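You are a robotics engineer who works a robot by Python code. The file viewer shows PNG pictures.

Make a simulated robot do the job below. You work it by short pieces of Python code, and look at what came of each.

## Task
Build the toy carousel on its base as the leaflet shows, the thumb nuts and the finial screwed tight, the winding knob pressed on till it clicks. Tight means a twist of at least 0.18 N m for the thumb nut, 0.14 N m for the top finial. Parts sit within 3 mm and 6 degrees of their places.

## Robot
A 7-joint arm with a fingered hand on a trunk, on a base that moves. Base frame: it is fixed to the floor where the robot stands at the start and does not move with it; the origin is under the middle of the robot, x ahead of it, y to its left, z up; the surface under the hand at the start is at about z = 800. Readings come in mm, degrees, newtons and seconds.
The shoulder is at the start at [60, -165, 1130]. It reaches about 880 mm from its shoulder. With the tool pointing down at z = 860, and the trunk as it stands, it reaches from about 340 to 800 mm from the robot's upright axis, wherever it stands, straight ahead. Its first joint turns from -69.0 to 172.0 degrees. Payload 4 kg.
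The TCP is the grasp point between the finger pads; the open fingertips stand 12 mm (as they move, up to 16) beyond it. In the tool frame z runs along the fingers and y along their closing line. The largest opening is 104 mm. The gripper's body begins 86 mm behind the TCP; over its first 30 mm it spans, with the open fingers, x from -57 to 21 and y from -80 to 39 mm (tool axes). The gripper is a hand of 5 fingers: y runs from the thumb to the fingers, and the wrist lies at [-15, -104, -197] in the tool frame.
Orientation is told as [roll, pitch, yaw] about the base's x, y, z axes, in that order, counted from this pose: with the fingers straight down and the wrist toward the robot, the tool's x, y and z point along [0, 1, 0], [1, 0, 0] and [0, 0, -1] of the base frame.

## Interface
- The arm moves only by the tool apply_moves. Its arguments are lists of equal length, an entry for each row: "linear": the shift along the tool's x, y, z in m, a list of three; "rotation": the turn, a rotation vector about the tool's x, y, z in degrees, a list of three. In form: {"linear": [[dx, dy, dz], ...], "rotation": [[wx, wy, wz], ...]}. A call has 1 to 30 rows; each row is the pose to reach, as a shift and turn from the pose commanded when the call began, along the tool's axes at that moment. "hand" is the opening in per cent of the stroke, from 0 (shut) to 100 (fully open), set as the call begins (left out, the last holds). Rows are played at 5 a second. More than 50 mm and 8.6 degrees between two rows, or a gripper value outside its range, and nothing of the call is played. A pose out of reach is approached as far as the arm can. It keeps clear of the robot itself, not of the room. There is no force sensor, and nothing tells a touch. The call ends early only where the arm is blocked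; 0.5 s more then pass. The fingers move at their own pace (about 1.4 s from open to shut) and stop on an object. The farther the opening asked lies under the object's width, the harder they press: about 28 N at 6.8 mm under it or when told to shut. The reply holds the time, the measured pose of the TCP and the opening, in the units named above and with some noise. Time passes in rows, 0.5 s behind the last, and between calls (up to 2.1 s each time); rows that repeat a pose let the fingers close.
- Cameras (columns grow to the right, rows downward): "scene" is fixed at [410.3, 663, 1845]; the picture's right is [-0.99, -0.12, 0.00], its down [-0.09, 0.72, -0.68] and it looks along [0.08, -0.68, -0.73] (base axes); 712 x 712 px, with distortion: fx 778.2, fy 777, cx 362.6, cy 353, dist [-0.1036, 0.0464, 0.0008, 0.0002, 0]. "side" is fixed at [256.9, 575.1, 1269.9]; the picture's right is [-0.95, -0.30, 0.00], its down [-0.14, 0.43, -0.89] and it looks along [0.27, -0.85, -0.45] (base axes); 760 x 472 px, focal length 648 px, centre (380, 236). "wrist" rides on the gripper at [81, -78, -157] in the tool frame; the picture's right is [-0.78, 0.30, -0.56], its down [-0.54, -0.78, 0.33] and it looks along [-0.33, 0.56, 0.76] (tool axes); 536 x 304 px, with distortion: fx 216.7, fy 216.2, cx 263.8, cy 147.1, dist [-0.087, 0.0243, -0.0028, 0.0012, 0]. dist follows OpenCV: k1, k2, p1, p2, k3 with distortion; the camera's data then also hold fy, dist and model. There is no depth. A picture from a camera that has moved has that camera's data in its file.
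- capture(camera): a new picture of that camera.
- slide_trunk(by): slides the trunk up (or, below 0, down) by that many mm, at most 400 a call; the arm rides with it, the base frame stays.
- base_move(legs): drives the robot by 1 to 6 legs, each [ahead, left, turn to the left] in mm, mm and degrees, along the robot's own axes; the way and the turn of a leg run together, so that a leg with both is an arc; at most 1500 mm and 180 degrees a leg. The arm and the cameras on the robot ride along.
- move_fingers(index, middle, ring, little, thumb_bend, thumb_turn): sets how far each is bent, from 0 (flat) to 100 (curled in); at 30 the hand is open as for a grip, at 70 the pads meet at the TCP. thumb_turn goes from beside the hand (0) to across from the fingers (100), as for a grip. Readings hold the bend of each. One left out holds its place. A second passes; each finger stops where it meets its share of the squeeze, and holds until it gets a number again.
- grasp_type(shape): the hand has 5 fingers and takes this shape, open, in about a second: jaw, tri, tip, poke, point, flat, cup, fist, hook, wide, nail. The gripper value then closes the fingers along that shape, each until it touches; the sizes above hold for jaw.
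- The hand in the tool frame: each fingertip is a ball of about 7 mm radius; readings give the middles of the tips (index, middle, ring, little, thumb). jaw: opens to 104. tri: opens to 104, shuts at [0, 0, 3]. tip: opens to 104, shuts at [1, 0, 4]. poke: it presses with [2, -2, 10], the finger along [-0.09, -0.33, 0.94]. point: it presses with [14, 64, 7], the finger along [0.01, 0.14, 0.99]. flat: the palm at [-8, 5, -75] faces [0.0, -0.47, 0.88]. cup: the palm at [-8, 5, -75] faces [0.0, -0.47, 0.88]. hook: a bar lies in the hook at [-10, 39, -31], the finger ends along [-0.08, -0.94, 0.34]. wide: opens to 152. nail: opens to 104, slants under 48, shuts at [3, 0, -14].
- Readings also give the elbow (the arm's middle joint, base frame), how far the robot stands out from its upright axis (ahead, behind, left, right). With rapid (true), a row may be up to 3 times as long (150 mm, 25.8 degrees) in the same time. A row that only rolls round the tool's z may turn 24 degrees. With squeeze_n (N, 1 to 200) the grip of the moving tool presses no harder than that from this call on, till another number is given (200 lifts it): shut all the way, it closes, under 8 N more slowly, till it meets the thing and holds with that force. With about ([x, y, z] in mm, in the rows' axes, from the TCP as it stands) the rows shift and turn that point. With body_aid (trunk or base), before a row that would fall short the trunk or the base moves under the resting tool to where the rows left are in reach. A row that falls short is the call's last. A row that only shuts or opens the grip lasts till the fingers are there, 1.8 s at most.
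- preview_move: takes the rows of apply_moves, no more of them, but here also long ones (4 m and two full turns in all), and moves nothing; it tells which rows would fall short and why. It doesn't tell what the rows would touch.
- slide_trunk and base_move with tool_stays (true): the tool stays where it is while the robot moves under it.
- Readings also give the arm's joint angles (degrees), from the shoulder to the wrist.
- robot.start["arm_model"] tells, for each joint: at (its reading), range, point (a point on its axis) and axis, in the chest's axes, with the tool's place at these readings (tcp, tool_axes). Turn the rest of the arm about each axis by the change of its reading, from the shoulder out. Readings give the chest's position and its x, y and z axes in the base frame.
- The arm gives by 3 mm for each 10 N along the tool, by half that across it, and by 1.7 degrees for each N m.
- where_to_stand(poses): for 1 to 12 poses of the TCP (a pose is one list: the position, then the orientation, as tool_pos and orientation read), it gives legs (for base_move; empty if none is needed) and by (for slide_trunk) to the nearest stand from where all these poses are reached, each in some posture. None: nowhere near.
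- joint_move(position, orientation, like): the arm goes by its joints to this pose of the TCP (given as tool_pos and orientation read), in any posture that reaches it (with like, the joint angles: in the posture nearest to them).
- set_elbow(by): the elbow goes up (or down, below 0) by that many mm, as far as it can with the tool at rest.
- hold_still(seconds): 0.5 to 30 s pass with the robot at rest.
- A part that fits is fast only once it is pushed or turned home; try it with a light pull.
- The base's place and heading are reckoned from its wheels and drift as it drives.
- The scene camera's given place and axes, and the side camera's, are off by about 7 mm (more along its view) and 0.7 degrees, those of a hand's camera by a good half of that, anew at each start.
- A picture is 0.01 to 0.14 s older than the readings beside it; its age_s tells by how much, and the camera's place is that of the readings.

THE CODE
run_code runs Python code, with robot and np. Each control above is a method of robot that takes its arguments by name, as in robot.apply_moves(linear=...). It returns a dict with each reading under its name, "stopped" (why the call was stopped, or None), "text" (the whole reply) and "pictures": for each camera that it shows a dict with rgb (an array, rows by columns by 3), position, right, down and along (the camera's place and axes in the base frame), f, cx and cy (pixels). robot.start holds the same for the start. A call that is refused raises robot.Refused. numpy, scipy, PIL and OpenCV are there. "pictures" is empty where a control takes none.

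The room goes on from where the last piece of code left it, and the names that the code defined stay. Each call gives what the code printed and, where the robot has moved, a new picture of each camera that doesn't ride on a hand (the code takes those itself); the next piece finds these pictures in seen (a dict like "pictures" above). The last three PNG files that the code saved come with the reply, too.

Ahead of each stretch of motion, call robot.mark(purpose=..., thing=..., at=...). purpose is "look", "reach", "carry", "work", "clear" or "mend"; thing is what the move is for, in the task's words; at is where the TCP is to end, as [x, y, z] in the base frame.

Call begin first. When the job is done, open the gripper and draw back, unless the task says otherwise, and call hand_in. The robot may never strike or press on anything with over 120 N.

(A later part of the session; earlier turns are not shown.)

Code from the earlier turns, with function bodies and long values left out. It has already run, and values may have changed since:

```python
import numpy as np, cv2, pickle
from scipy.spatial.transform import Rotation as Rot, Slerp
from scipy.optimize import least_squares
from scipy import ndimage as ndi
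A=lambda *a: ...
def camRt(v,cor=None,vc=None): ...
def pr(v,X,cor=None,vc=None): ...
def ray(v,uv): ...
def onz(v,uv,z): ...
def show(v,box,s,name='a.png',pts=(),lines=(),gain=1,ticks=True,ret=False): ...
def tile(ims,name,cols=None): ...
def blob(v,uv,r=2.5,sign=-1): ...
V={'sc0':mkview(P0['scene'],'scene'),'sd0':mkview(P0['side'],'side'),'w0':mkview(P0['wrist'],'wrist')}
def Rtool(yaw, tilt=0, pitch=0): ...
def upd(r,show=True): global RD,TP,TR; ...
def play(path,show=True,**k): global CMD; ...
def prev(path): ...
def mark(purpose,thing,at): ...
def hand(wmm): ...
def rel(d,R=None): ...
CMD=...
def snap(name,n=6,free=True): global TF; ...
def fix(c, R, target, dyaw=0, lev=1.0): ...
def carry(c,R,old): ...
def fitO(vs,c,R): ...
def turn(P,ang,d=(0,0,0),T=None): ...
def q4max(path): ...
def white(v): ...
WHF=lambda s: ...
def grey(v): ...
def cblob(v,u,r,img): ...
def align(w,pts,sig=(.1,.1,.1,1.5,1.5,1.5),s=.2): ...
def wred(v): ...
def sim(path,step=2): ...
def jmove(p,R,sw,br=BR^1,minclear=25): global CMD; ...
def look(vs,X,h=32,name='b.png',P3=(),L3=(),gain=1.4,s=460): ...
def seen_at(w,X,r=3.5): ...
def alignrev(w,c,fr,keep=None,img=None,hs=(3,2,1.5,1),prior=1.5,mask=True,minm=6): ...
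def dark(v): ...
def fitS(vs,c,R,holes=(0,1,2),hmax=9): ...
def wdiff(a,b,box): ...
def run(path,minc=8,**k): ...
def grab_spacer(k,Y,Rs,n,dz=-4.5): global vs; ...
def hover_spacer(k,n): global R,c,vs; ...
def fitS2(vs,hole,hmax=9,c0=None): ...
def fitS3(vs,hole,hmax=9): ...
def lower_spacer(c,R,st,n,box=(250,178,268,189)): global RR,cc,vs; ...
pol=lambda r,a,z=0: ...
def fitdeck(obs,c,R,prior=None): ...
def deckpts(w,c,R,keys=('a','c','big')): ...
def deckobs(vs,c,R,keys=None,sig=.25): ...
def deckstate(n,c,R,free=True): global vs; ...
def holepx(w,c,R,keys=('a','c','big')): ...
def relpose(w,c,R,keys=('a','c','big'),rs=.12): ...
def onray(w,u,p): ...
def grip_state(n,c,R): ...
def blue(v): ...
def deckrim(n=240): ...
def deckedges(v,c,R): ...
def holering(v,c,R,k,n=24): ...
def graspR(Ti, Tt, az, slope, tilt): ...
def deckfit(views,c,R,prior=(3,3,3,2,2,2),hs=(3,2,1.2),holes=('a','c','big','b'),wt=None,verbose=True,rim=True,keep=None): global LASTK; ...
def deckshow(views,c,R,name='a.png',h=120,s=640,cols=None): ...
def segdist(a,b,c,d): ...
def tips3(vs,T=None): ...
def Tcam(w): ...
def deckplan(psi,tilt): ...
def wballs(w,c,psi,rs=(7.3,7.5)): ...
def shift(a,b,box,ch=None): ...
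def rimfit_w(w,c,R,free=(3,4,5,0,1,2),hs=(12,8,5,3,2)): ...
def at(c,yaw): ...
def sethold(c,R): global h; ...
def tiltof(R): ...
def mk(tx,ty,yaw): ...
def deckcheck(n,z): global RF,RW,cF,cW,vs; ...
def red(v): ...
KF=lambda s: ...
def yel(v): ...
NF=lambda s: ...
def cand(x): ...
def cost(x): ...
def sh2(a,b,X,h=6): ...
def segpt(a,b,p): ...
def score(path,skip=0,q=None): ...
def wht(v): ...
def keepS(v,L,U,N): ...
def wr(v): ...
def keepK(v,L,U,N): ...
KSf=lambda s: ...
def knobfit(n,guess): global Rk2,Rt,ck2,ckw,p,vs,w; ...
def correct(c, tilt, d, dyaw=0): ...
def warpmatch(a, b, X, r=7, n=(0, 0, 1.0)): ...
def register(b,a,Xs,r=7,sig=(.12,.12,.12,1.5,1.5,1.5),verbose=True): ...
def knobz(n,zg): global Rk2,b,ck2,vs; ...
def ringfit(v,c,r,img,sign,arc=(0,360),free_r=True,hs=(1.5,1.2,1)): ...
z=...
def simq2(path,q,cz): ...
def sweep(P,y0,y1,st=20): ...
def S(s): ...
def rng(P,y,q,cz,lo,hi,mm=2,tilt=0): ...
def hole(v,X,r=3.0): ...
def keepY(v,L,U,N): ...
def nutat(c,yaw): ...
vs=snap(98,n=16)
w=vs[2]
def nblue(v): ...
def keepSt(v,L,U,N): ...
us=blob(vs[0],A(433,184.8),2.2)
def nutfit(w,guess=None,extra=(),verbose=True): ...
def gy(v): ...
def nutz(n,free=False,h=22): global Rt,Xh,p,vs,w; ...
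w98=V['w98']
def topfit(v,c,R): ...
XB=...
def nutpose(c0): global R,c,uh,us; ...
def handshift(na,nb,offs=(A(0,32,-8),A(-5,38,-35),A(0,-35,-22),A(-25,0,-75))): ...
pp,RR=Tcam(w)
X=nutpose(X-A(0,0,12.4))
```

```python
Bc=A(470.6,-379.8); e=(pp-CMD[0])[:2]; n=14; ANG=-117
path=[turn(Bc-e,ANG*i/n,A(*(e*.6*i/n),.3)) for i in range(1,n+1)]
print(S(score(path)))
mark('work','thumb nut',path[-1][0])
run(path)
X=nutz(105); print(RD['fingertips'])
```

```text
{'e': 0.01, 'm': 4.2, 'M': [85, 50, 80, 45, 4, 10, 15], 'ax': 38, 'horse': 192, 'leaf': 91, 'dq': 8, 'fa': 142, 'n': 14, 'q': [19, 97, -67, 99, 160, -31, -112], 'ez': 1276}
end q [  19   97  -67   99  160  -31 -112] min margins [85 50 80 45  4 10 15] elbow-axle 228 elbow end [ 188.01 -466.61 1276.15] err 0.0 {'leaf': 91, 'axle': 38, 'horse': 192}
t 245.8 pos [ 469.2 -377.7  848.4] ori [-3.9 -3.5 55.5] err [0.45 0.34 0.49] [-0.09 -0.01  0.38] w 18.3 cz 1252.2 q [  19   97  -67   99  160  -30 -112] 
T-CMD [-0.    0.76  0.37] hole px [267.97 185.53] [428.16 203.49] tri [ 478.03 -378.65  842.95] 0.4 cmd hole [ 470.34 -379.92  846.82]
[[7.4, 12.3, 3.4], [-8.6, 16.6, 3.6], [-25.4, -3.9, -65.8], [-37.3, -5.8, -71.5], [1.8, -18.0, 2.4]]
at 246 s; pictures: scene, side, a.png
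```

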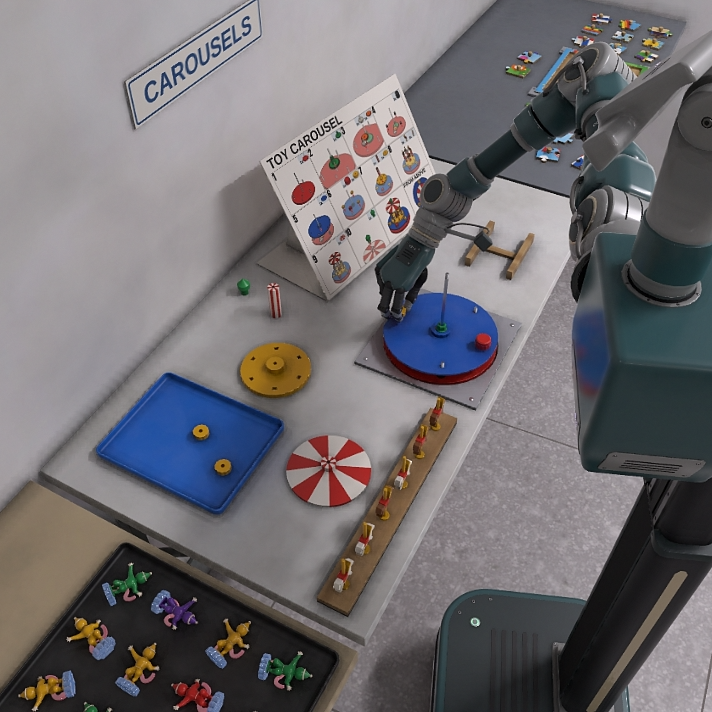

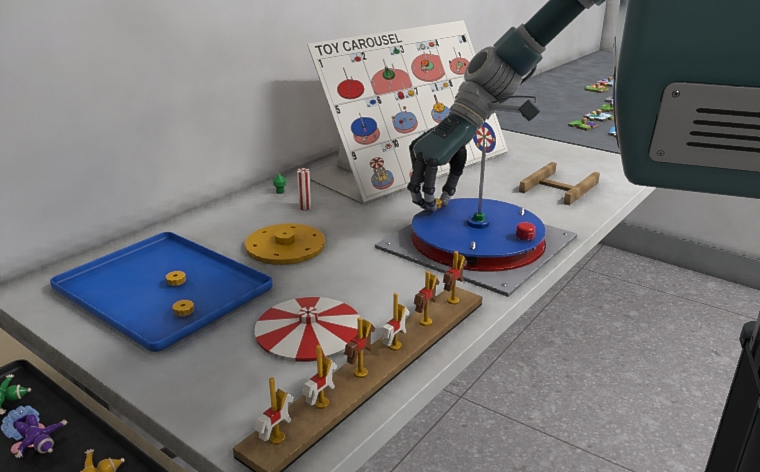

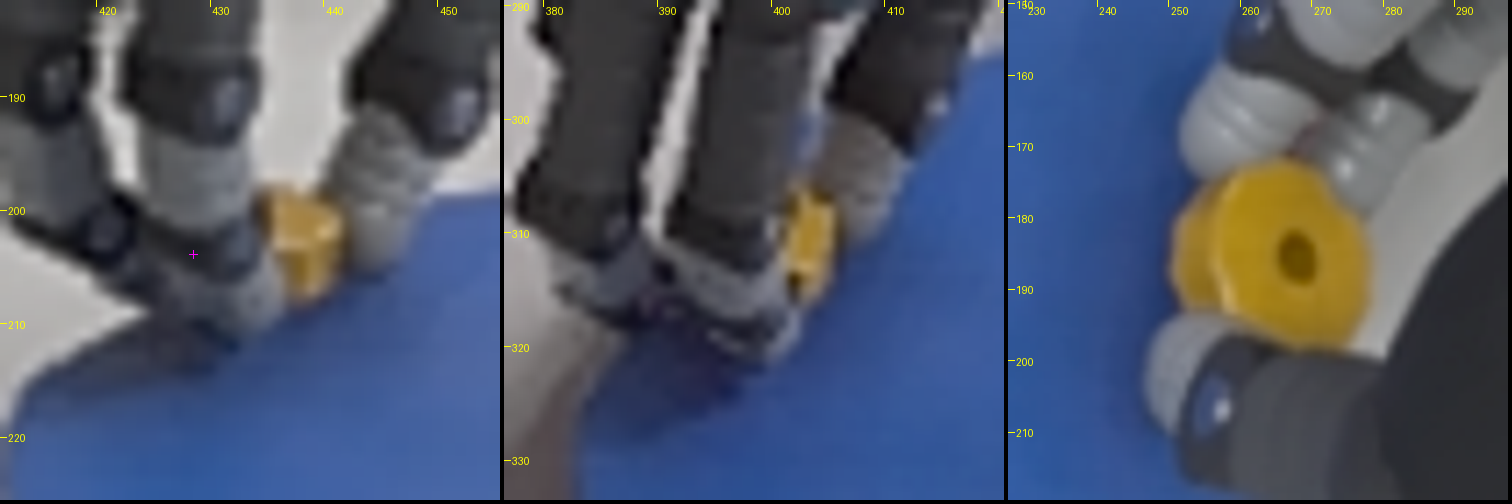

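```python
def yawof(R): x=R[:,1]; return np.degrees(np.arctan2(x[1],x[0]))
def stroke_path(P,y0,y1,z0,z1,e0=(0,0),e1=(0,0),step=23.5):
    n=int(np.ceil(abs(y1-y0)/step)); out=[]
    for i in range(1,n+1):
        t=i/n; e=A(e0)*(1-t)+A(e1)*t; out.append((A(P[0]-e[0],P[1]-e[1],z0+(z1-z0)*t),Rtool(y0+(y1-y0)*t)))
    return out
Ya,Yb=172,56
back=[(A(*Bc,848.6),Rtool(Yb+2))]+stroke_path(Bc,Yb+2,Ya,848.6,847.6,(0,0),(-.5,.3))
print(S(score(back))); prev(back)
play([CMD],hand=hand(31))
play(back)
X=nutz(106,free=True); register(w,w98,XB,verbose=False); pp,RR=Tcam(w); print('hand-CMD',pp-CMD[0],RD['fingertips'])
X=nutpose(A(*Bc,837))
```

```text
{'e': 0.0, 'm': 7.9, 'M': [82, 52, 88, 48, 19, 8, 14], 'ax': 35, 'horse': 184, 'leaf': 105, 'dq': 20, 'fa': 140, 'n': 6, 'q': [36, 69, -55, 86, 87, -107, -158], 'ez': 1264}
every row is in reach
fingertips at the last pose, as now bent (base frame): [[457.0, -386.0, 843.0], [456.0, -369.0, 843.0], [478.0, -356.0, 913.0], [482.0, -344.0, 918.0], [488.0, -384.0, 844.0]]
t 247.3 pos [ 468.1 -378.4  847.2] ori [-3.8 -3.5 55.4] err [-0.65 -0.36 -0.71] [-0.03  0.08  0.28] w 33.3 cz 1251.7 q [  19   97  -67   99  160  -30 -112] 
t 249.0 pos [ 471.5 -379.5  847.7] ori [ -0.1  -0.1 171.9] err [0.4 0.6 0.1] [ 0.11  0.09 -0.1 ] w 32.2 cz 1251.4 q [  39   70  -60   88   89 -105 -157] 
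T-CMD [-0.19  0.3   0.21] hole px [264.37 183.35] [434.64 209.95] tri [ 465.59 -372.74  836.32] 0.23 cmd hole [ 472.11 -377.92  846.4 ]
hand-CMD [-0.84  1.08  1.45] [[9.1, 22.9, 4.2], [-8.7, 22.7, 3.2], [-25.1, -6.5, -54.4], [-35.8, -8.3, -61.9], [-0.3, -24.4, 2.5]]
top hole [ 470.32 -379.37  850.11] [-0.    0.04  0.08 -0.02]
fit c [ 470.62 -379.55  837.71] axis [-1.42  0.72] g [ 0.11 -0.25 -0.04] sd [0.37 0.26 0.14 1.26 1.79] n [49, 6, 14] med [0.08, 0.31, 0.11]
at 249 s; pictures: scene, side, a.png
```

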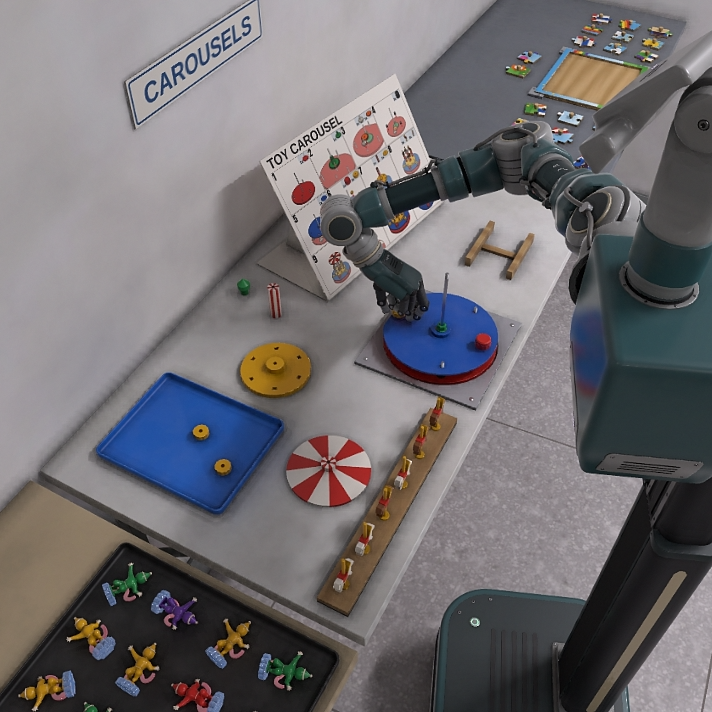

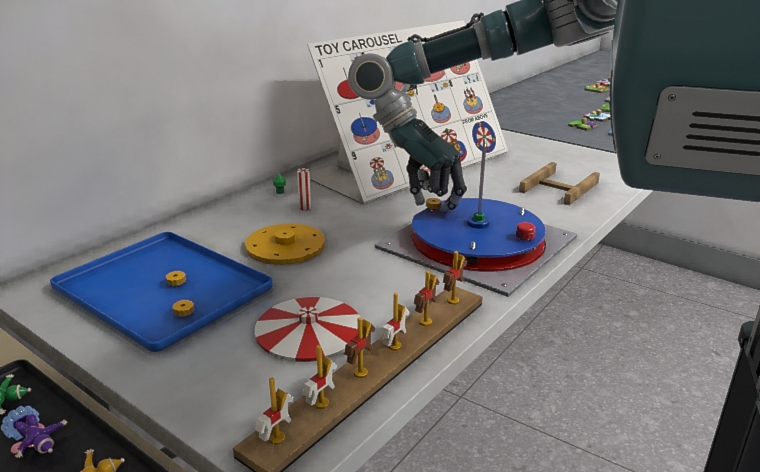

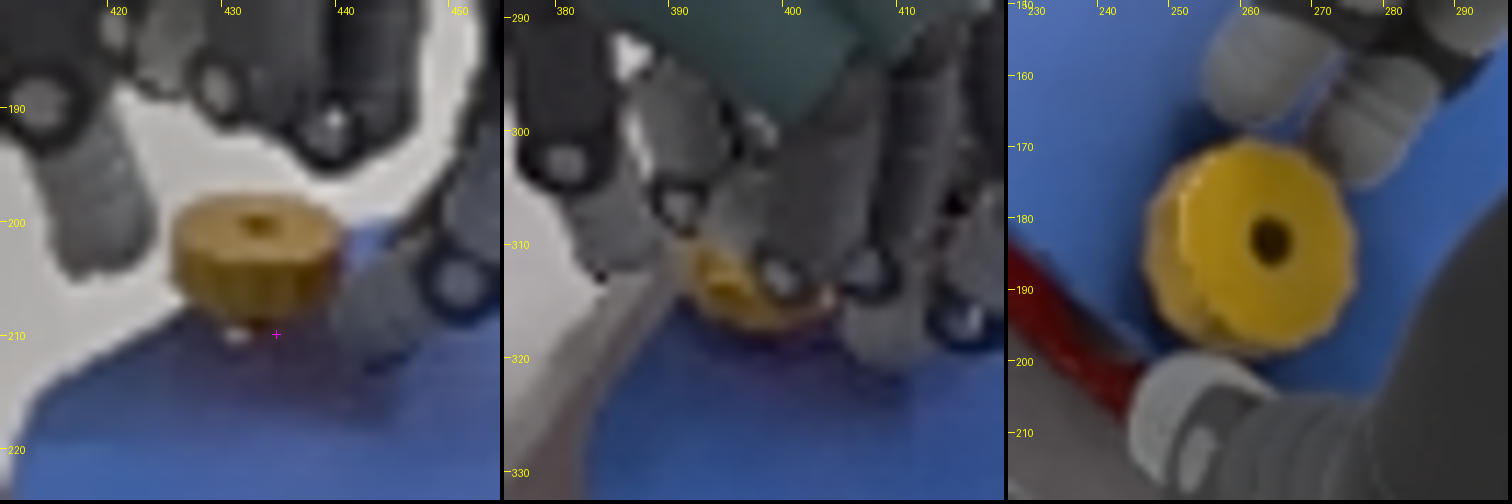

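```python
print('side hole',us)
def nutH(n,P,zg,show_=True):
    global vs,w
    vs=snap(n,n=16,free=True); w=vs[2]; a=vs[0]; X=A(P[0],P[1],zg)
    u=blob(a,blob(a,pr(a,X),2.6),2.2); z=zg+(u[1]-pr(a,X)[1])/(pr(a,X+A(0,0,1))[1]-pr(a,X)[1])
    uw=blob(w,blob(w,pr(w,X),5),4.3); t,d=ray(w,uw); s=((X-t)[:2]@d[:2])/(d[:2]@d[:2]); Y=t+s*d
    print(n,'side px',u,'z',round(z,2),'| wrist px',uw,'z',round(Y[2],2),'miss',(Y-X)[:2],'T-CMD',w['T'][0]-CMD[0]); return z
def cycle(P,Ya,Yb,z0,z1,sq=12,ea=(-.5,.3),eb=(0,0),zb=None,op=29):
    play([CMD],hand=0,squeeze_n=sq,show=False)
    play(stroke_path(P,Ya,Yb,z0,z1,ea,eb)); global TIPS; TIPS=RD['fingertips']; print('   ',TIPS[0],TIPS[1],TIPS[4])
def back(P,Ya,Yb,z1,zb,ea=(-.5,.3),eb=(0,0),op=29):
    play([CMD]+stroke_path(P,Yb,Ya,z1,zb,eb,ea),hand=hand(op))
ims=[]
for n in (107,108):
    cycle(Bc,Ya,Yb,847.6,846.9); snap('%da'%n,n=8); back(Bc,Ya,Yb,846.9,847.6); nutH(n,Bc,850)
    ims+=[show(V['w%da'%n],(228,150,298,220),6,ret=True,gain=1.3),show(w,(228,150,298,220),6,ret=True,gain=1.3),show(vs[0],(415,185,455,225),10.5,ret=True,gain=1.3)]
tile(ims,'a.png',3)
```

```text
side hole [433.26 200.34]
t 251.7 pos [ 470.9 -381.   846.2] ori [ 0.4 -0.1 55.8] err [ 0.3 -1.2 -0.7] [ 0.31  0.28 -0.2 ] w 19.8 cz 1250.9 q [ 16  95 -60  97 147 -35 -97] 
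    [8.7, 15.4, 2.7] [-7.5, 13.9, 2.4] [-0.4, -18.2, 1.2]
t 254.0 pos [ 470.2 -381.9  846.8] ori [ -0.2  -0.3 171.9] err [-0.9 -1.8 -0.8] [ 0.24  0.27 -0.1 ] w 31.3 cz 1253.8 q [  37   70  -58   87   88 -106 -157] 
107 side px [433.62 200.61] z 849.37 | wrist px [266.17 183.47] z 849.8 miss [-0.01 -0.01] T-CMD [-0.57 -0.36 -0.27]
t 256.6 pos [ 470.4 -380.1  847.7] ori [ 0.2  0.2 55.7] err [-0.2 -0.3  0.8] [-0.05  0.28 -0.3 ] w 19.0 cz 1249.9 q [ 14  96 -58  97 147 -35 -97] 
    [9.8, 15.5, 4.1] [-8.0, 14.9, 4.6] [-0.7, -18.0, 3.3]
t 259.1 pos [ 470.7 -380.2  847.7] ori [ -0.2  -0.3 172.2] err [-0.4 -0.1  0.1] [0.24 0.27 0.2 ] w 30.4 cz 1252.2 q [  37   70  -57   87   88 -106 -157] 
108 side px [433.44 200.73] z 849.17 | wrist px [265.07 183.47] z 848.78 miss [0.04 0.03] T-CMD [-0.43  0.11 -0.15]
at 259 s; pictures: scene, side, a.png
```

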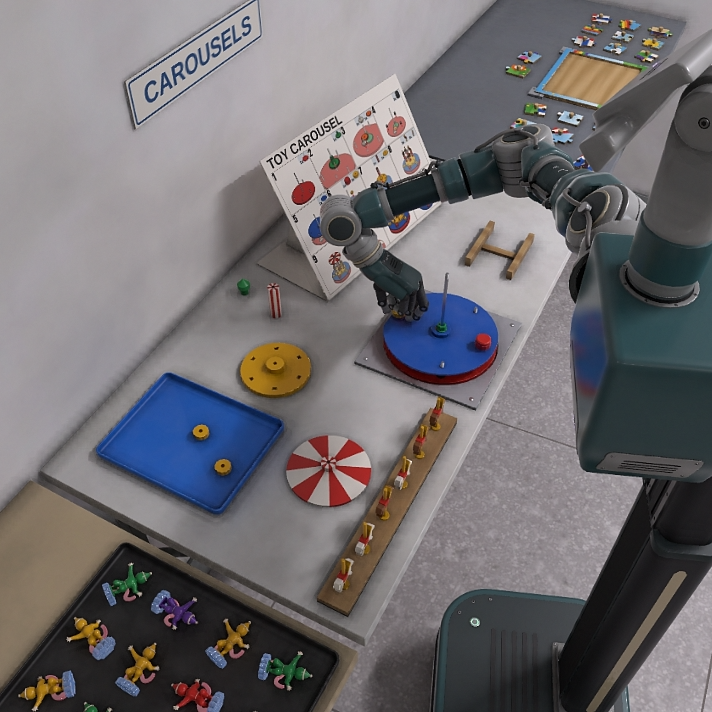

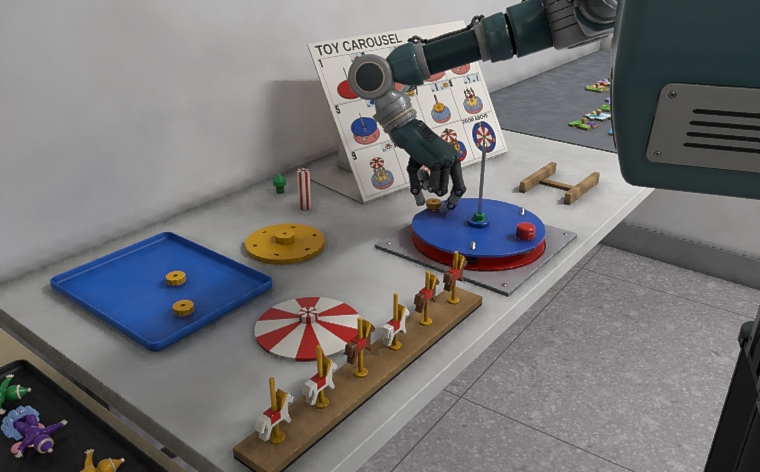

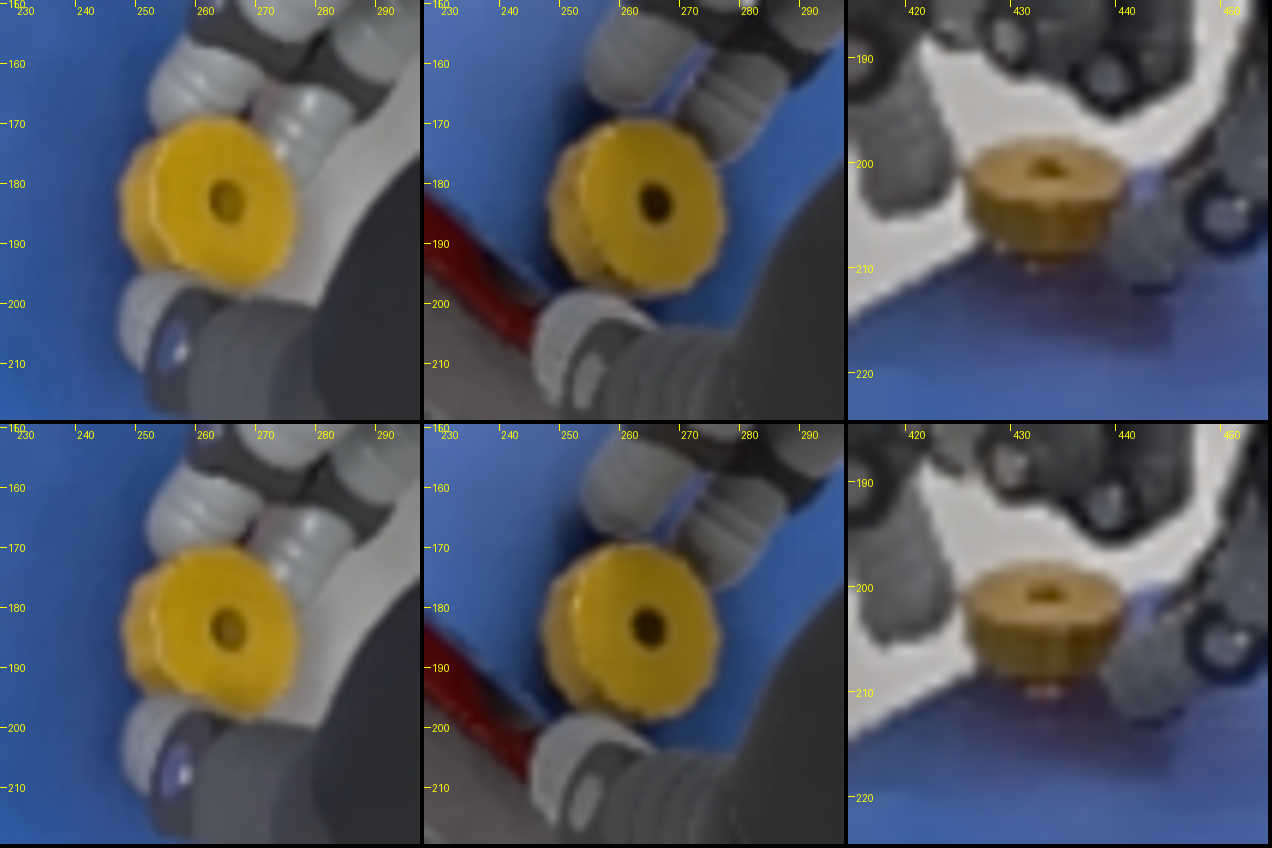

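```python
def yawerr(): return np.degrees(Rot.from_matrix(TR@CMD[1].T).as_rotvec())[2]
def doback(P,Y0,Y1,z0,z1,e0,e1,op=29): play([CMD]+stroke_path(P,Y0,Y1,z0,z1,e0,e1),hand=hand(op),show=False); assert not RD['stopped'],RD['text']
def dostroke(P,Y0,Y1,z0,z1,e0,e1,sq=12,step=23.5):
    play([CMD],hand=0,squeeze_n=sq,show=False); assert not RD['stopped'],RD['text']
    play(stroke_path(P,Y0,Y1,z0,z1,e0,e1,step),show=False); assert not RD['stopped'],RD['text']
    f=RD['fingertips']; print('  t',RD['t'],'yawerr',round(yawerr(),2),'err',TP-CMD[0],'w',RD['grip_width'],f[0],f[1],f[4],np.round(RD['joint angles']).astype(int))
ims=[]; Yb=54; ya=172; ea=(-.4,0)
for n in range(109,116):
    dostroke(Bc,ya,Yb,847.3,847.0,ea,(0,0)); snap('%da'%n,n=6); ya=175
    doback(Bc,Yb,ya,847.0,847.3,(0,0),ea); z=nutH(n,Bc,z if n>109 else 849)
    ims+=[show(V['w%da'%n],(238,158,290,212),5,ret=True,gain=1.3),show(vs[0],(418,190,450,220),8.2,ret=True,gain=1.3)]
    if z<846.3: break
tile(ims,'a.png',6)
```

```text
t 262.9 yawerr 0.0 err [-0.8 -0.3 -0.6] w 19.1 [9.3, 15.4, 4.2] [-10.5, 15.6, 4.8] [0.2, -17.8, 3.4] [ 14  97 -59  98 149 -33 -97]
109 side px [433.71 201.14] z 848.43 | wrist px [264.71 183.65] z 848.99 miss [0.01 0.01] T-CMD [-0.77  0.23  0.12]
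  t 269.4 yawerr -0.1 err [-0.8 -0.6 -0.2] w 17.5 [8.9, 16.2, 4.1] [-9.4, 15.5, 3.8] [-0.1, -16.7, 3.2] [ 13  96 -58  98 149 -33 -97]
110 side px [433.76 201.41] z 847.95 | wrist px [264.52 183.16] z 849.5 miss [-0.25 -0.2 ] T-CMD [-0.87  0.57  0.21]
  t 275.1 yawerr -0.3 err [-1.2  0.7 -1.4] w 18.4 [9.2, 14.9, 4.7] [-9.1, 14.8, 4.7] [0.4, -17.1, 3.1] [  8  97 -54  98 150 -32 -98]
111 side px [433.99 201.53] z 847.73 | wrist px [264.73 182.8 ] z 849.69 miss [-0.36 -0.3 ] T-CMD [-0.69  0.49  0.16]
  t 280.9 yawerr 0.0 err [ 0.3 -0.3 -0.7] w 17.9 [8.3, 15.5, 3.6] [-7.9, 15.4, 4.4] [0.5, -17.6, 3.2] [  8  97 -54  98 150 -32 -98]
112 side px [433.49 201.61] z 847.58 | wrist px [264.46 183.16] z 847.9 miss [0.13 0.11] T-CMD [-0.06  0.38 -0.4 ]
  t 286.8 yawerr -0.1 err [ 0.3  0.7 -0.7] w 16.4 [8.9, 15.4, 4.2] [-8.8, 14.9, 3.9] [-0.5, -16.9, 3.1] [  6  97 -52  98 151 -33 -99]
113 side px [433.55 201.98] z 846.92 | wrist px [265.24 182.66] z 849.11 miss [-0.31 -0.26] T-CMD [-0.09 -0.19  0.04]
  t 292.5 yawerr -0.1 err [-0.4  0.6  0.1] w 17.1 [8.5, 14.9, 4.1] [-9.3, 15.7, 4.0] [-0.2, -17.0, 3.0] [  7  97 -53  98 151 -33 -98]
114 side px [433.36 201.93] z 847.0 | wrist px [263.43 184.36] z 846.86 miss [0.29 0.24] T-CMD [-0.81  0.51 -0.17]
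  t 298.2 yawerr -0.1 err [-1.5 -0.1 -1.7] w 16.1 [9.2, 15.4, 3.3] [-9.3, 14.7, 4.6] [-1.3, -16.3, 3.1] [  5  97 -51  98 151 -32 -99]
115 side px [434.28 202.24] z 846.46 | wrist px [264.33 182.52] z 847.84 miss [-0.89 -0.75] T-CMD [-0.59 -0.17 -0.48]
at 301 s; pictures: scene, side, a.png
```

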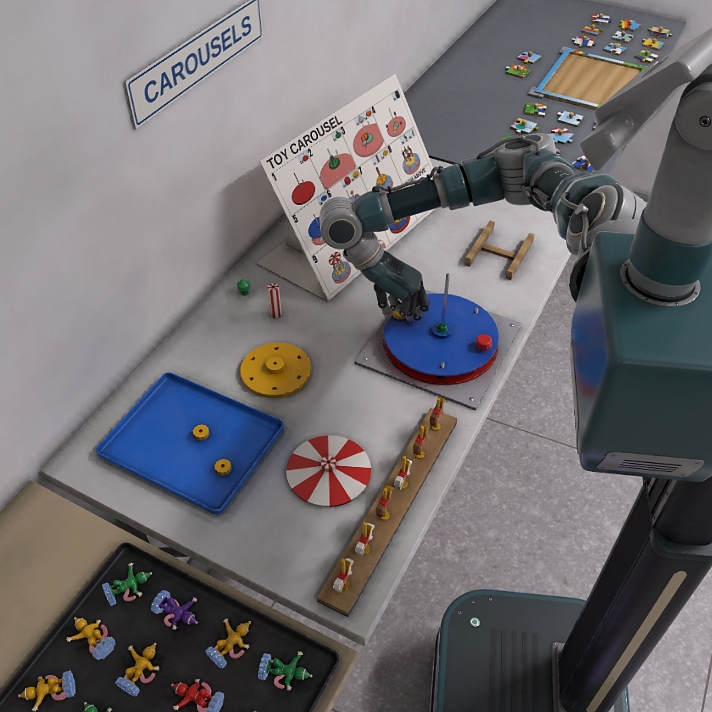

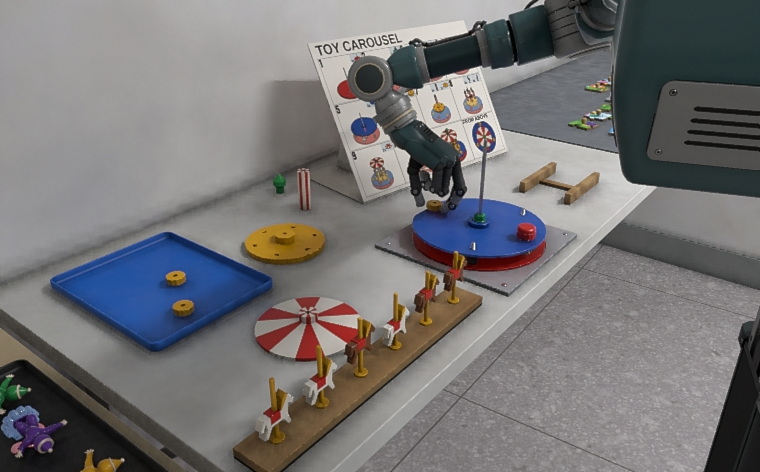

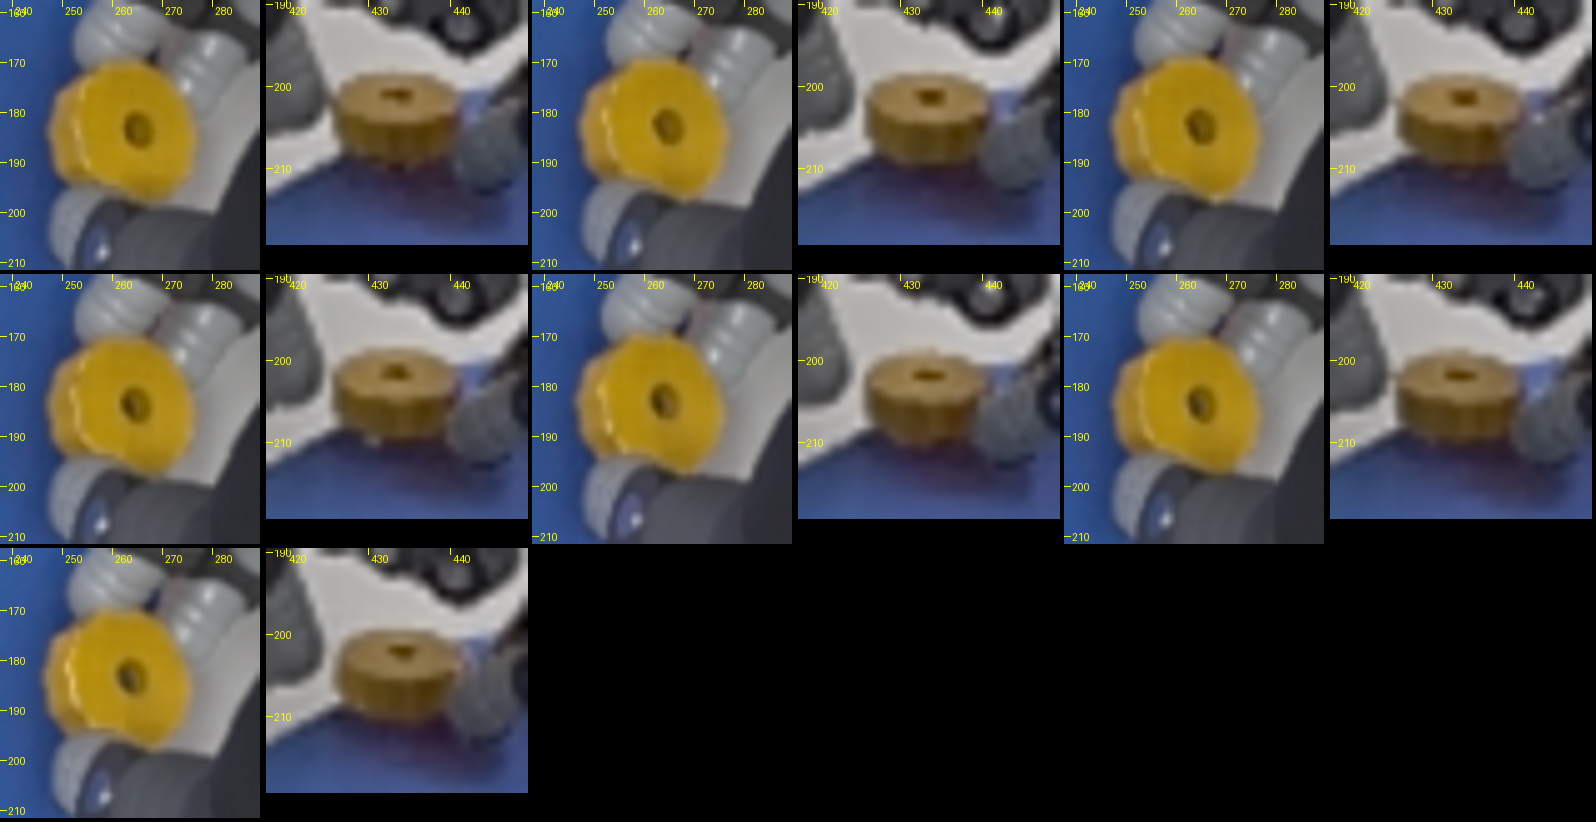

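```python
Bc=A(469.8,-380.0); ims=[]
for n in (116,117):
    dostroke(Bc,ya,Yb,847.1,846.8,ea,(0,0)); snap('%da'%n,n=8)
    doback(Bc,Yb,ya,846.8,847.1,(0,0),ea); z=nutH(n,Bc,z)
    ims+=[show(V['w%da'%n],(238,158,290,212),7,ret=True,gain=1.3),show(w,(238,158,290,212),7,ret=True,gain=1.3),show(vs[0],(418,190,450,220),12,ret=True,gain=1.3)]
tile(ims,'a.png',3)
for n in (94,108,114,115,116,117): print(n,shift(V['sd94'],V['sd%d'%n],(466,236,480,252)),shift(V['sd94'],V['sd%d'%n],(470,212,492,228)),shift(V['sc94'],V['sc%d'%n],(436,358,450,372)))
```

```text
t 304.0 yawerr -0.3 err [-1.9  0.7 -0.6] w 18.6 [9.7, 15.2, 3.5] [-9.1, 16.8, 4.4] [-1.6, -16.6, 3.1] [   1   97  -48   98  153  -32 -100]
116 side px [434.61 202.47] z 846.05 | wrist px [263.59 183.23] z 847.22 miss [-0.65 -0.53] T-CMD [-0.9   0.12 -0.05]
  t 309.5 yawerr -0.2 err [-0.5  0.6 -0.3] w 16.2 [9.0, 15.2, 4.5] [-9.8, 15.3, 3.8] [-0.1, -18.3, 2.7] [   0   98  -48   98  154  -32 -102]
117 side px [434.18 202.53] z 845.96 | wrist px [263.65 182.7 ] z 847.09 miss [-0.39 -0.33] T-CMD [-0.04  0.27  0.04]
94 (array([0., 0.]), 0.0) (array([ 0., -0.]), 0.0) (array([ 0., -0.]), 0.0)
108 (array([-0.11, -0.08]), 0.4) (array([-0.12,  0.07]), 0.39) (array([0.05, 0.01]), 0.4)
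114 (array([-0.41, -0.41]), 0.51) (array([-0.27,  0.29]), 0.43) (array([-0.11,  0.03]), 0.45)
115 (array([0.24, 0.61]), 0.5) (array([0.47, 0.53]), 0.46) (array([0.38, 0.57]), 0.54)
116 (array([0.36, 0.67]), 0.55) (array([0.78, 0.58]), 0.4) (array([0.48, 0.67]), 0.5)
117 (array([0.25, 0.59]), 0.49) (array([0.79, 0.58]), 0.4) (array([0.4 , 0.59]), 0.56)
at 312 s; pictures: scene, side, a.png
```

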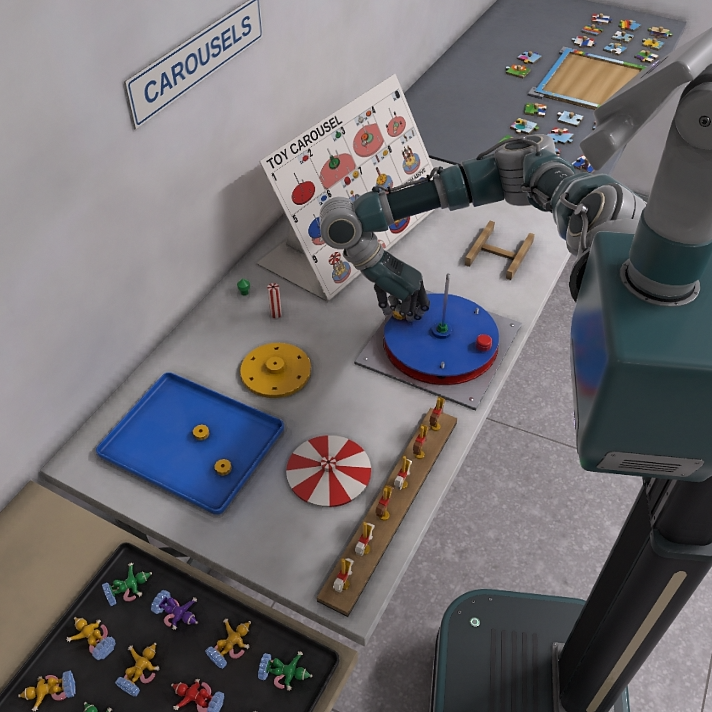

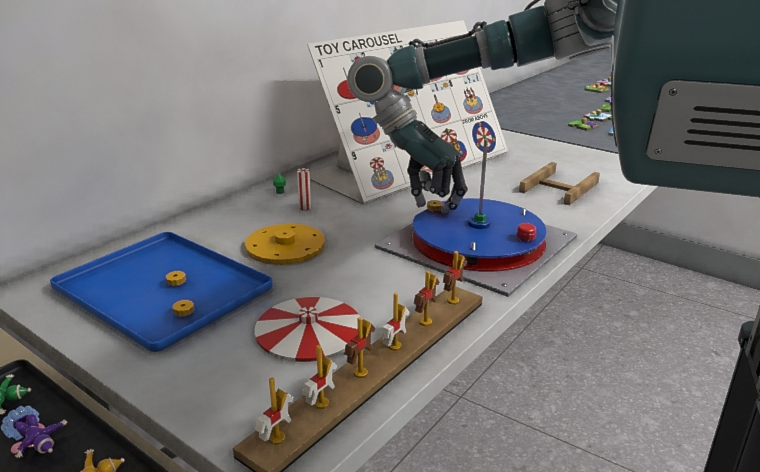

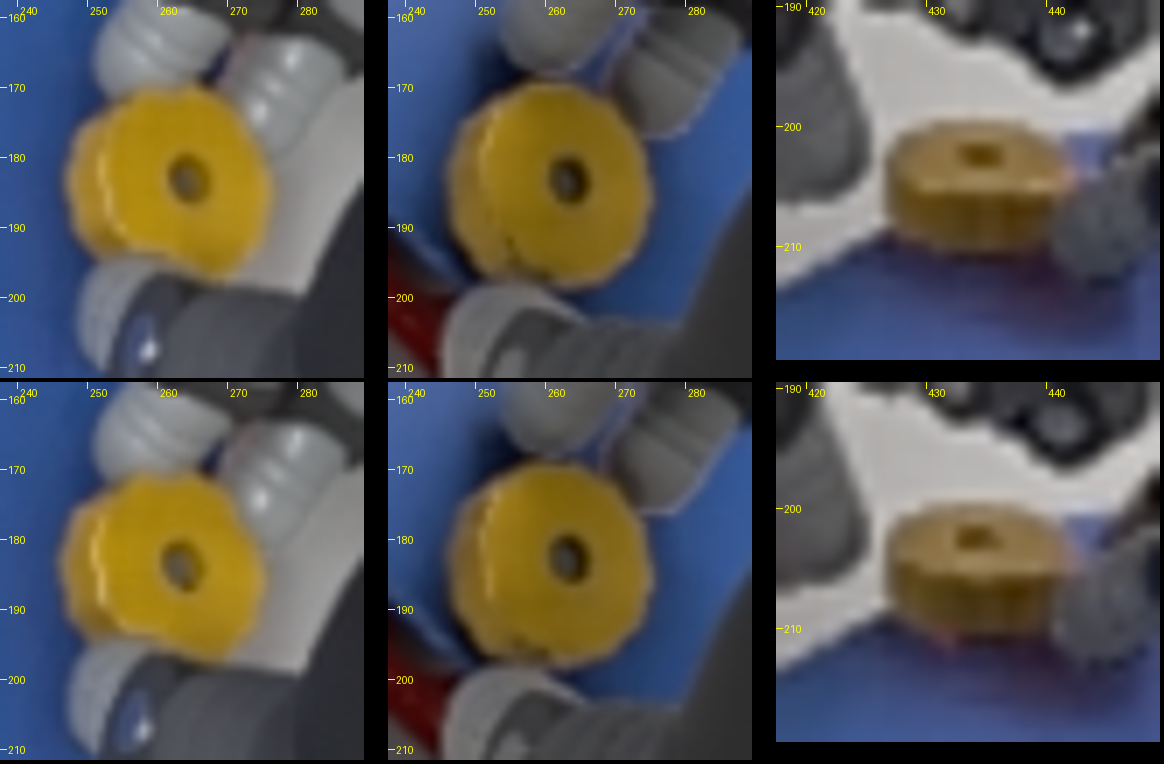

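```python
def phase(w,z,P,arc=None,verbose=False):
    X=A(P[0],P[1],z); uw=blob(w,blob(w,pr(w,X),5),4.3); Xh=onz(w,uw,z)
    t=camRt(w)[1]; az0=np.arctan2(*(t-Xh)[1::-1]); a=az0+np.radians(np.arange(-180,180,1.5)); near=np.cos(a-az0)>0
    cs=np.c_[np.cos(a),np.sin(a),0*a]; C=Xh-np.outer(near,[0,0,8.7]); rr=np.arange(9.5,16,.1); Y=yel(w); out=[]
    for c_,d in zip(C,cs):
        U=pr(w,c_+rr[:,None]*d); y=ndi.map_coordinates(Y,[U[:,1],U[:,0]],order=3); y=ndi.gaussian_filter1d(y,3); g=-np.gradient(y); i=np.argmax(g[8:-8])+8
        W=np.clip(g[i-8:i+9]-.5*g[i],0,None); out.append(((W@rr[i-8:i+9])/W.sum(),g[i]))
    o=A(out); ok=(np.abs(np.cos(a-az0))>.45)&(np.abs(o[:,0]-12.7)<1.3)
    Uo=pr(w,C+15.5*cs); ok&=ndi.map_coordinates(blue(w),[Uo[:,1],Uo[:,0]],order=1)>8 if arc is None else True
    M=np.c_[np.cos(12*a),np.sin(12*a)]
    for s in (near,~near): M=np.c_[M,s*1.,s*np.cos(a),s*np.sin(a)]
    x=np.linalg.lstsq(M[ok],o[ok,0],rcond=1e-3)[0]; ph=np.degrees(np.arctan2(x[1],x[0]))/12%30
    return round(ph,1),round(np.hypot(*x[:2]),2),int(ok.sum())
zz=dict(zip(range(106,118),[850.1,849.7,849.4,849,848.7,848.3,848,847.7,847.3,847,846.7,846.4]))
for n in zz: print(n,phase(V['w%d'%n],zz[n],Bc), phase(V['w%da'%n],zz[n],Bc,arc=1) if 'w%da'%n in V else '')
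```

```text
106 (np.float64(24.1), np.float64(0.18), 130) 
107 (np.float64(6.4), np.float64(0.16), 126) (np.float64(7.0), np.float64(0.12), 148)
108 (np.float64(14.2), np.float64(0.15), 125) (np.float64(14.2), np.float64(0.15), 146)
109 (np.float64(15.0), np.float64(0.16), 124) (np.float64(15.9), np.float64(0.19), 145)
110 (np.float64(12.6), np.float64(0.11), 129) (np.float64(14.6), np.float64(0.17), 145)
111 (np.float64(12.4), np.float64(0.13), 127) (np.float64(13.4), np.float64(0.17), 144)
112 (np.float64(11.7), np.float64(0.17), 124) (np.float64(13.9), np.float64(0.12), 145)
113 (np.float64(12.6), np.float64(0.15), 117) (np.float64(13.9), np.float64(0.06), 149)
114 (np.float64(11.4), np.float64(0.16), 130) (np.float64(11.7), np.float64(0.11), 142)
115 (np.float64(11.4), np.float64(0.13), 128) (np.float64(14.7), np.float64(0.07), 148)
116 (np.float64(10.5), np.float64(0.11), 129) (np.float64(16.3), np.float64(0.11), 148)
117 (np.float64(12.4), np.float64(0.12), 128) (np.float64(12.5), np.float64(0.09), 147)
at 312 s; pictures: none, as the robot has not moved
```

```python
Bc=A(469.7,-379.6); Yb=70
dostroke(Bc,ya,Yb,847.1,846.8,ea,(0,0)); snap('118a',n=16); print(phase(V['w118a'],846.2,Bc,arc=1))
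doback(Bc,Yb,ya,846.8,847.1,(0,0),ea); z=nutH(118,Bc,z); print(phase(w,846.2,Bc))
tile([show(V['w118a'],(238,158,290,212),8,ret=True,gain=1.3),show(w,(238,158,290,212),8,ret=True,gain=1.3),show(vs[0],(418,190,450,220),14,ret=True,gain=1.3)],'a.png',3)
n=118; print(n,shift(V['sd94'],V['sd%d'%n],(466,236,480,252)),shift(V['sd94'],V['sd%d'%n],(470,212,492,228)),shift(V['sc94'],V['sc%d'%n],(436,358,450,372)))
```

```text
t 315.1 yawerr 0.1 err [-0.9 -2.2 -0.2] w 18.8 [9.9, 14.6, 4.0] [-8.7, 16.0, 3.7] [-4.0, -17.8, 1.8] [  -3   92  -38   92  141  -47 -103]
(np.float64(18.3), np.float64(0.17), 156)
118 side px [434.04 202.6 ] z 846.01 | wrist px [263.16 183.57] z 846.24 miss [-0.37 -0.31] T-CMD [-0.66  0.15 -0.07]
(np.float64(18.8), np.float64(0.15), 131)
118 (array([0.08, 0.8 ]), 0.48) (array([0.61, 0.59]), 0.42) (array([0.31, 0.73]), 0.45)
at 318 s; pictures: scene, side, a.png
```

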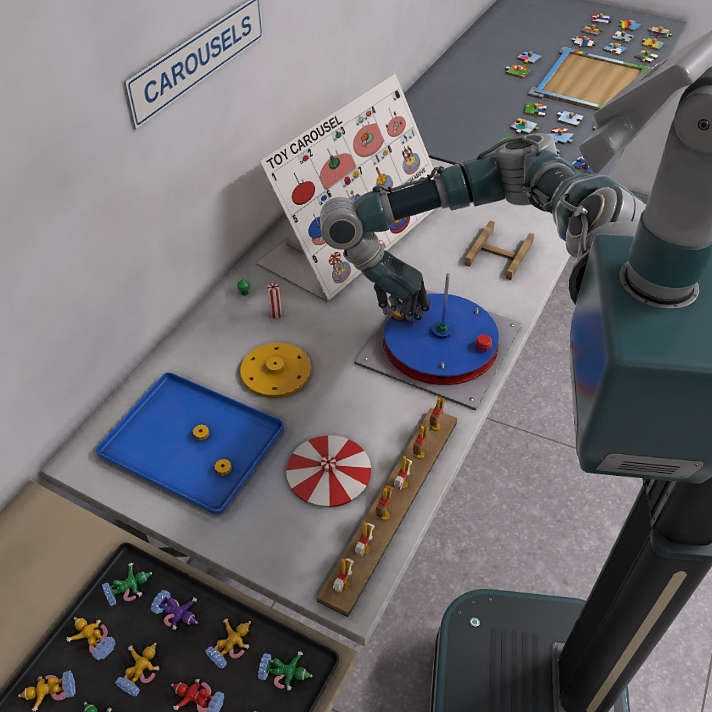

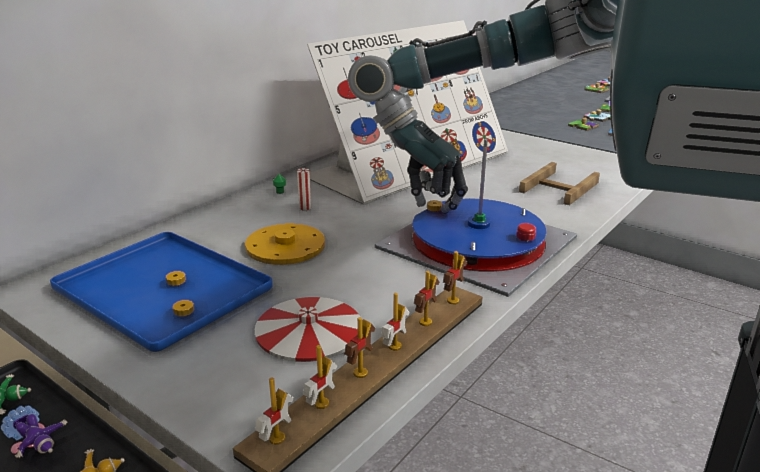

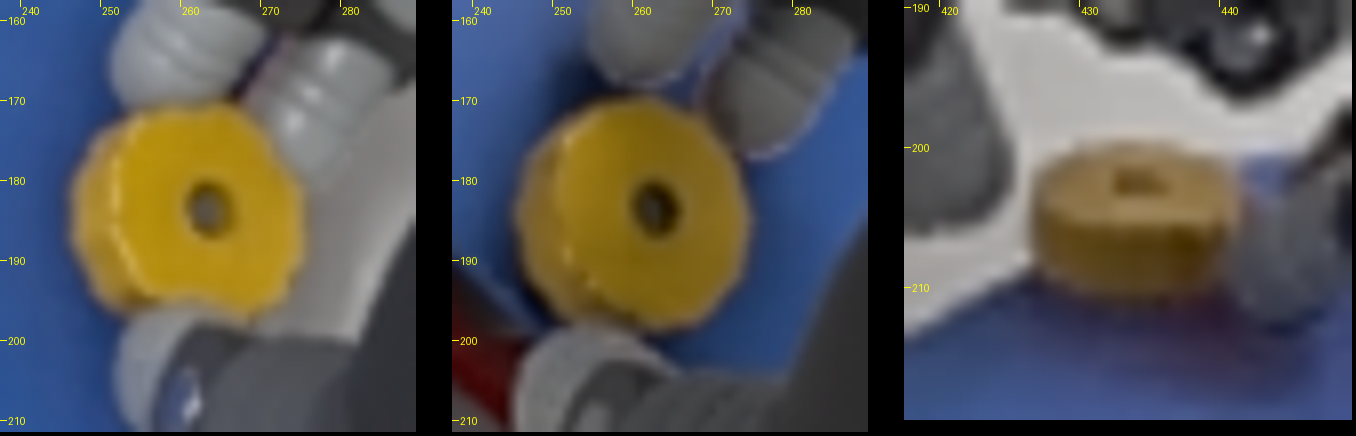

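```python
def yawdiff(a,b,verbose=True):
    # small turn and shift of the wrist camera between two pictures, from tracked points off the hand
    ga,gb=[cv2.GaussianBlur(v['rgb'].astype(np.float32).mean(2),(0,0),.7) for v in (a,b)]
    nz=lambda g:np.clip(128+(g-cv2.GaussianBlur(g,(0,0),6))*3,0,255).astype(np.uint8); ga,gb=nz(ga),nz(gb)
    m=np.full(ga.shape,255,np.uint8); cv2.fillPoly(m,[np.int32([[235,150],[290,95],[340,90],[536,180],[536,304],[390,304],[330,245],[235,240]])],0)
    P=cv2.goodFeaturesToTrack(ga,400,.03,6,mask=m); Q,st,er=cv2.calcOpticalFlowPyrLK(ga,gb,P,None,winSize=(13,13),maxLevel=2,criteria=(3,50,1e-3))
    P,Q=P[st[:,0]>0,0].astype(float),Q[st[:,0]>0,0].astype(float); t,d=ray(a,P)
    s=np.where(d[:,2]<-.05,(805-t[2])/np.minimum(d[:,2],-.05),3000.); X=t+d*s[:,None]
    off=(X[:,0]<225)|(X[:,0]>960)|(np.abs(X[:,1]+250)>520); s=np.where(off,np.minimum(np.where(d[:,2]<-.05,t[2]/np.maximum(-d[:,2],.05),3000),3000),s); X=t+d*s[:,None]
    r=least_squares(lambda x:np.r_[(pr(a,X,vc=x)-pr(a,X,vc=np.zeros(6))-(Q-P)).ravel(),x[3:]*.05],np.zeros(6),loss='cauchy',f_scale=.12)
    rot=a['R']@r.x[:3]; dt=a['R']@r.x[3:]; dp=dt+np.cross(np.radians(rot),a['T'][0]-a['t'])
    if verbose: print('turn',rot,'tcp shift',dp,'n',len(P),'far',int(off.sum()),'med',round(float(np.median(np.abs(r.fun))),3))
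    return rot
print(yawdiff(V['w117'],V['w118']))
dostroke(Bc,175,130,847.1,846.9,ea,ea,sq=20,step=12); snap('119a',n=16); print(phase(V['w119a'],846.2,Bc,arc=1))
play([CMD],hand=hand(29)); snap('119b',n=16); print(phase(V['w119b'],846.2,Bc,arc=1)); yawdiff(V['w119a'],V['w119b'])
tile([show(V[k],(230,150,298,220),7,ret=True,gain=1.3) for k in ('w119a','w119b')]+[show(V['sd119a'],(414,185,454,225),12,ret=True,gain=1.3)],'a.png',3)
```

```text
turn [-0.34 -0.22  0.24] tcp shift [-0.71  0.37  0.08] n 126 far 104 med 0.103
[-0.34 -0.22  0.24]
  t 320.0 yawerr 0.3 err [-1.   0.5 -0.1] w 17.2 [9.3, 15.1, 2.9] [-7.9, 15.6, 2.9] [-4.6, -17.0, 2.2] [  22   73  -40   82  105  -95 -130]
(np.float64(0.3), np.float64(0.22), 131)
t 321.5 pos [ 469.1 -379.8  848. ] ori [  0.1  -0.2 130.2] err [-1.  -0.2  1.1] [0.09 0.21 0.2 ] w 28.5 cz 1249.9 q [  22   73  -40   82  105  -95 -130] 
(np.float64(0.7), np.float64(0.2), 159)
turn [ 0.04 -0.1  -0.03] tcp shift [-0.05  0.28  0.9 ] n 164 far 71 med 0.13
at 321 s; pictures: scene, side, a.png
```

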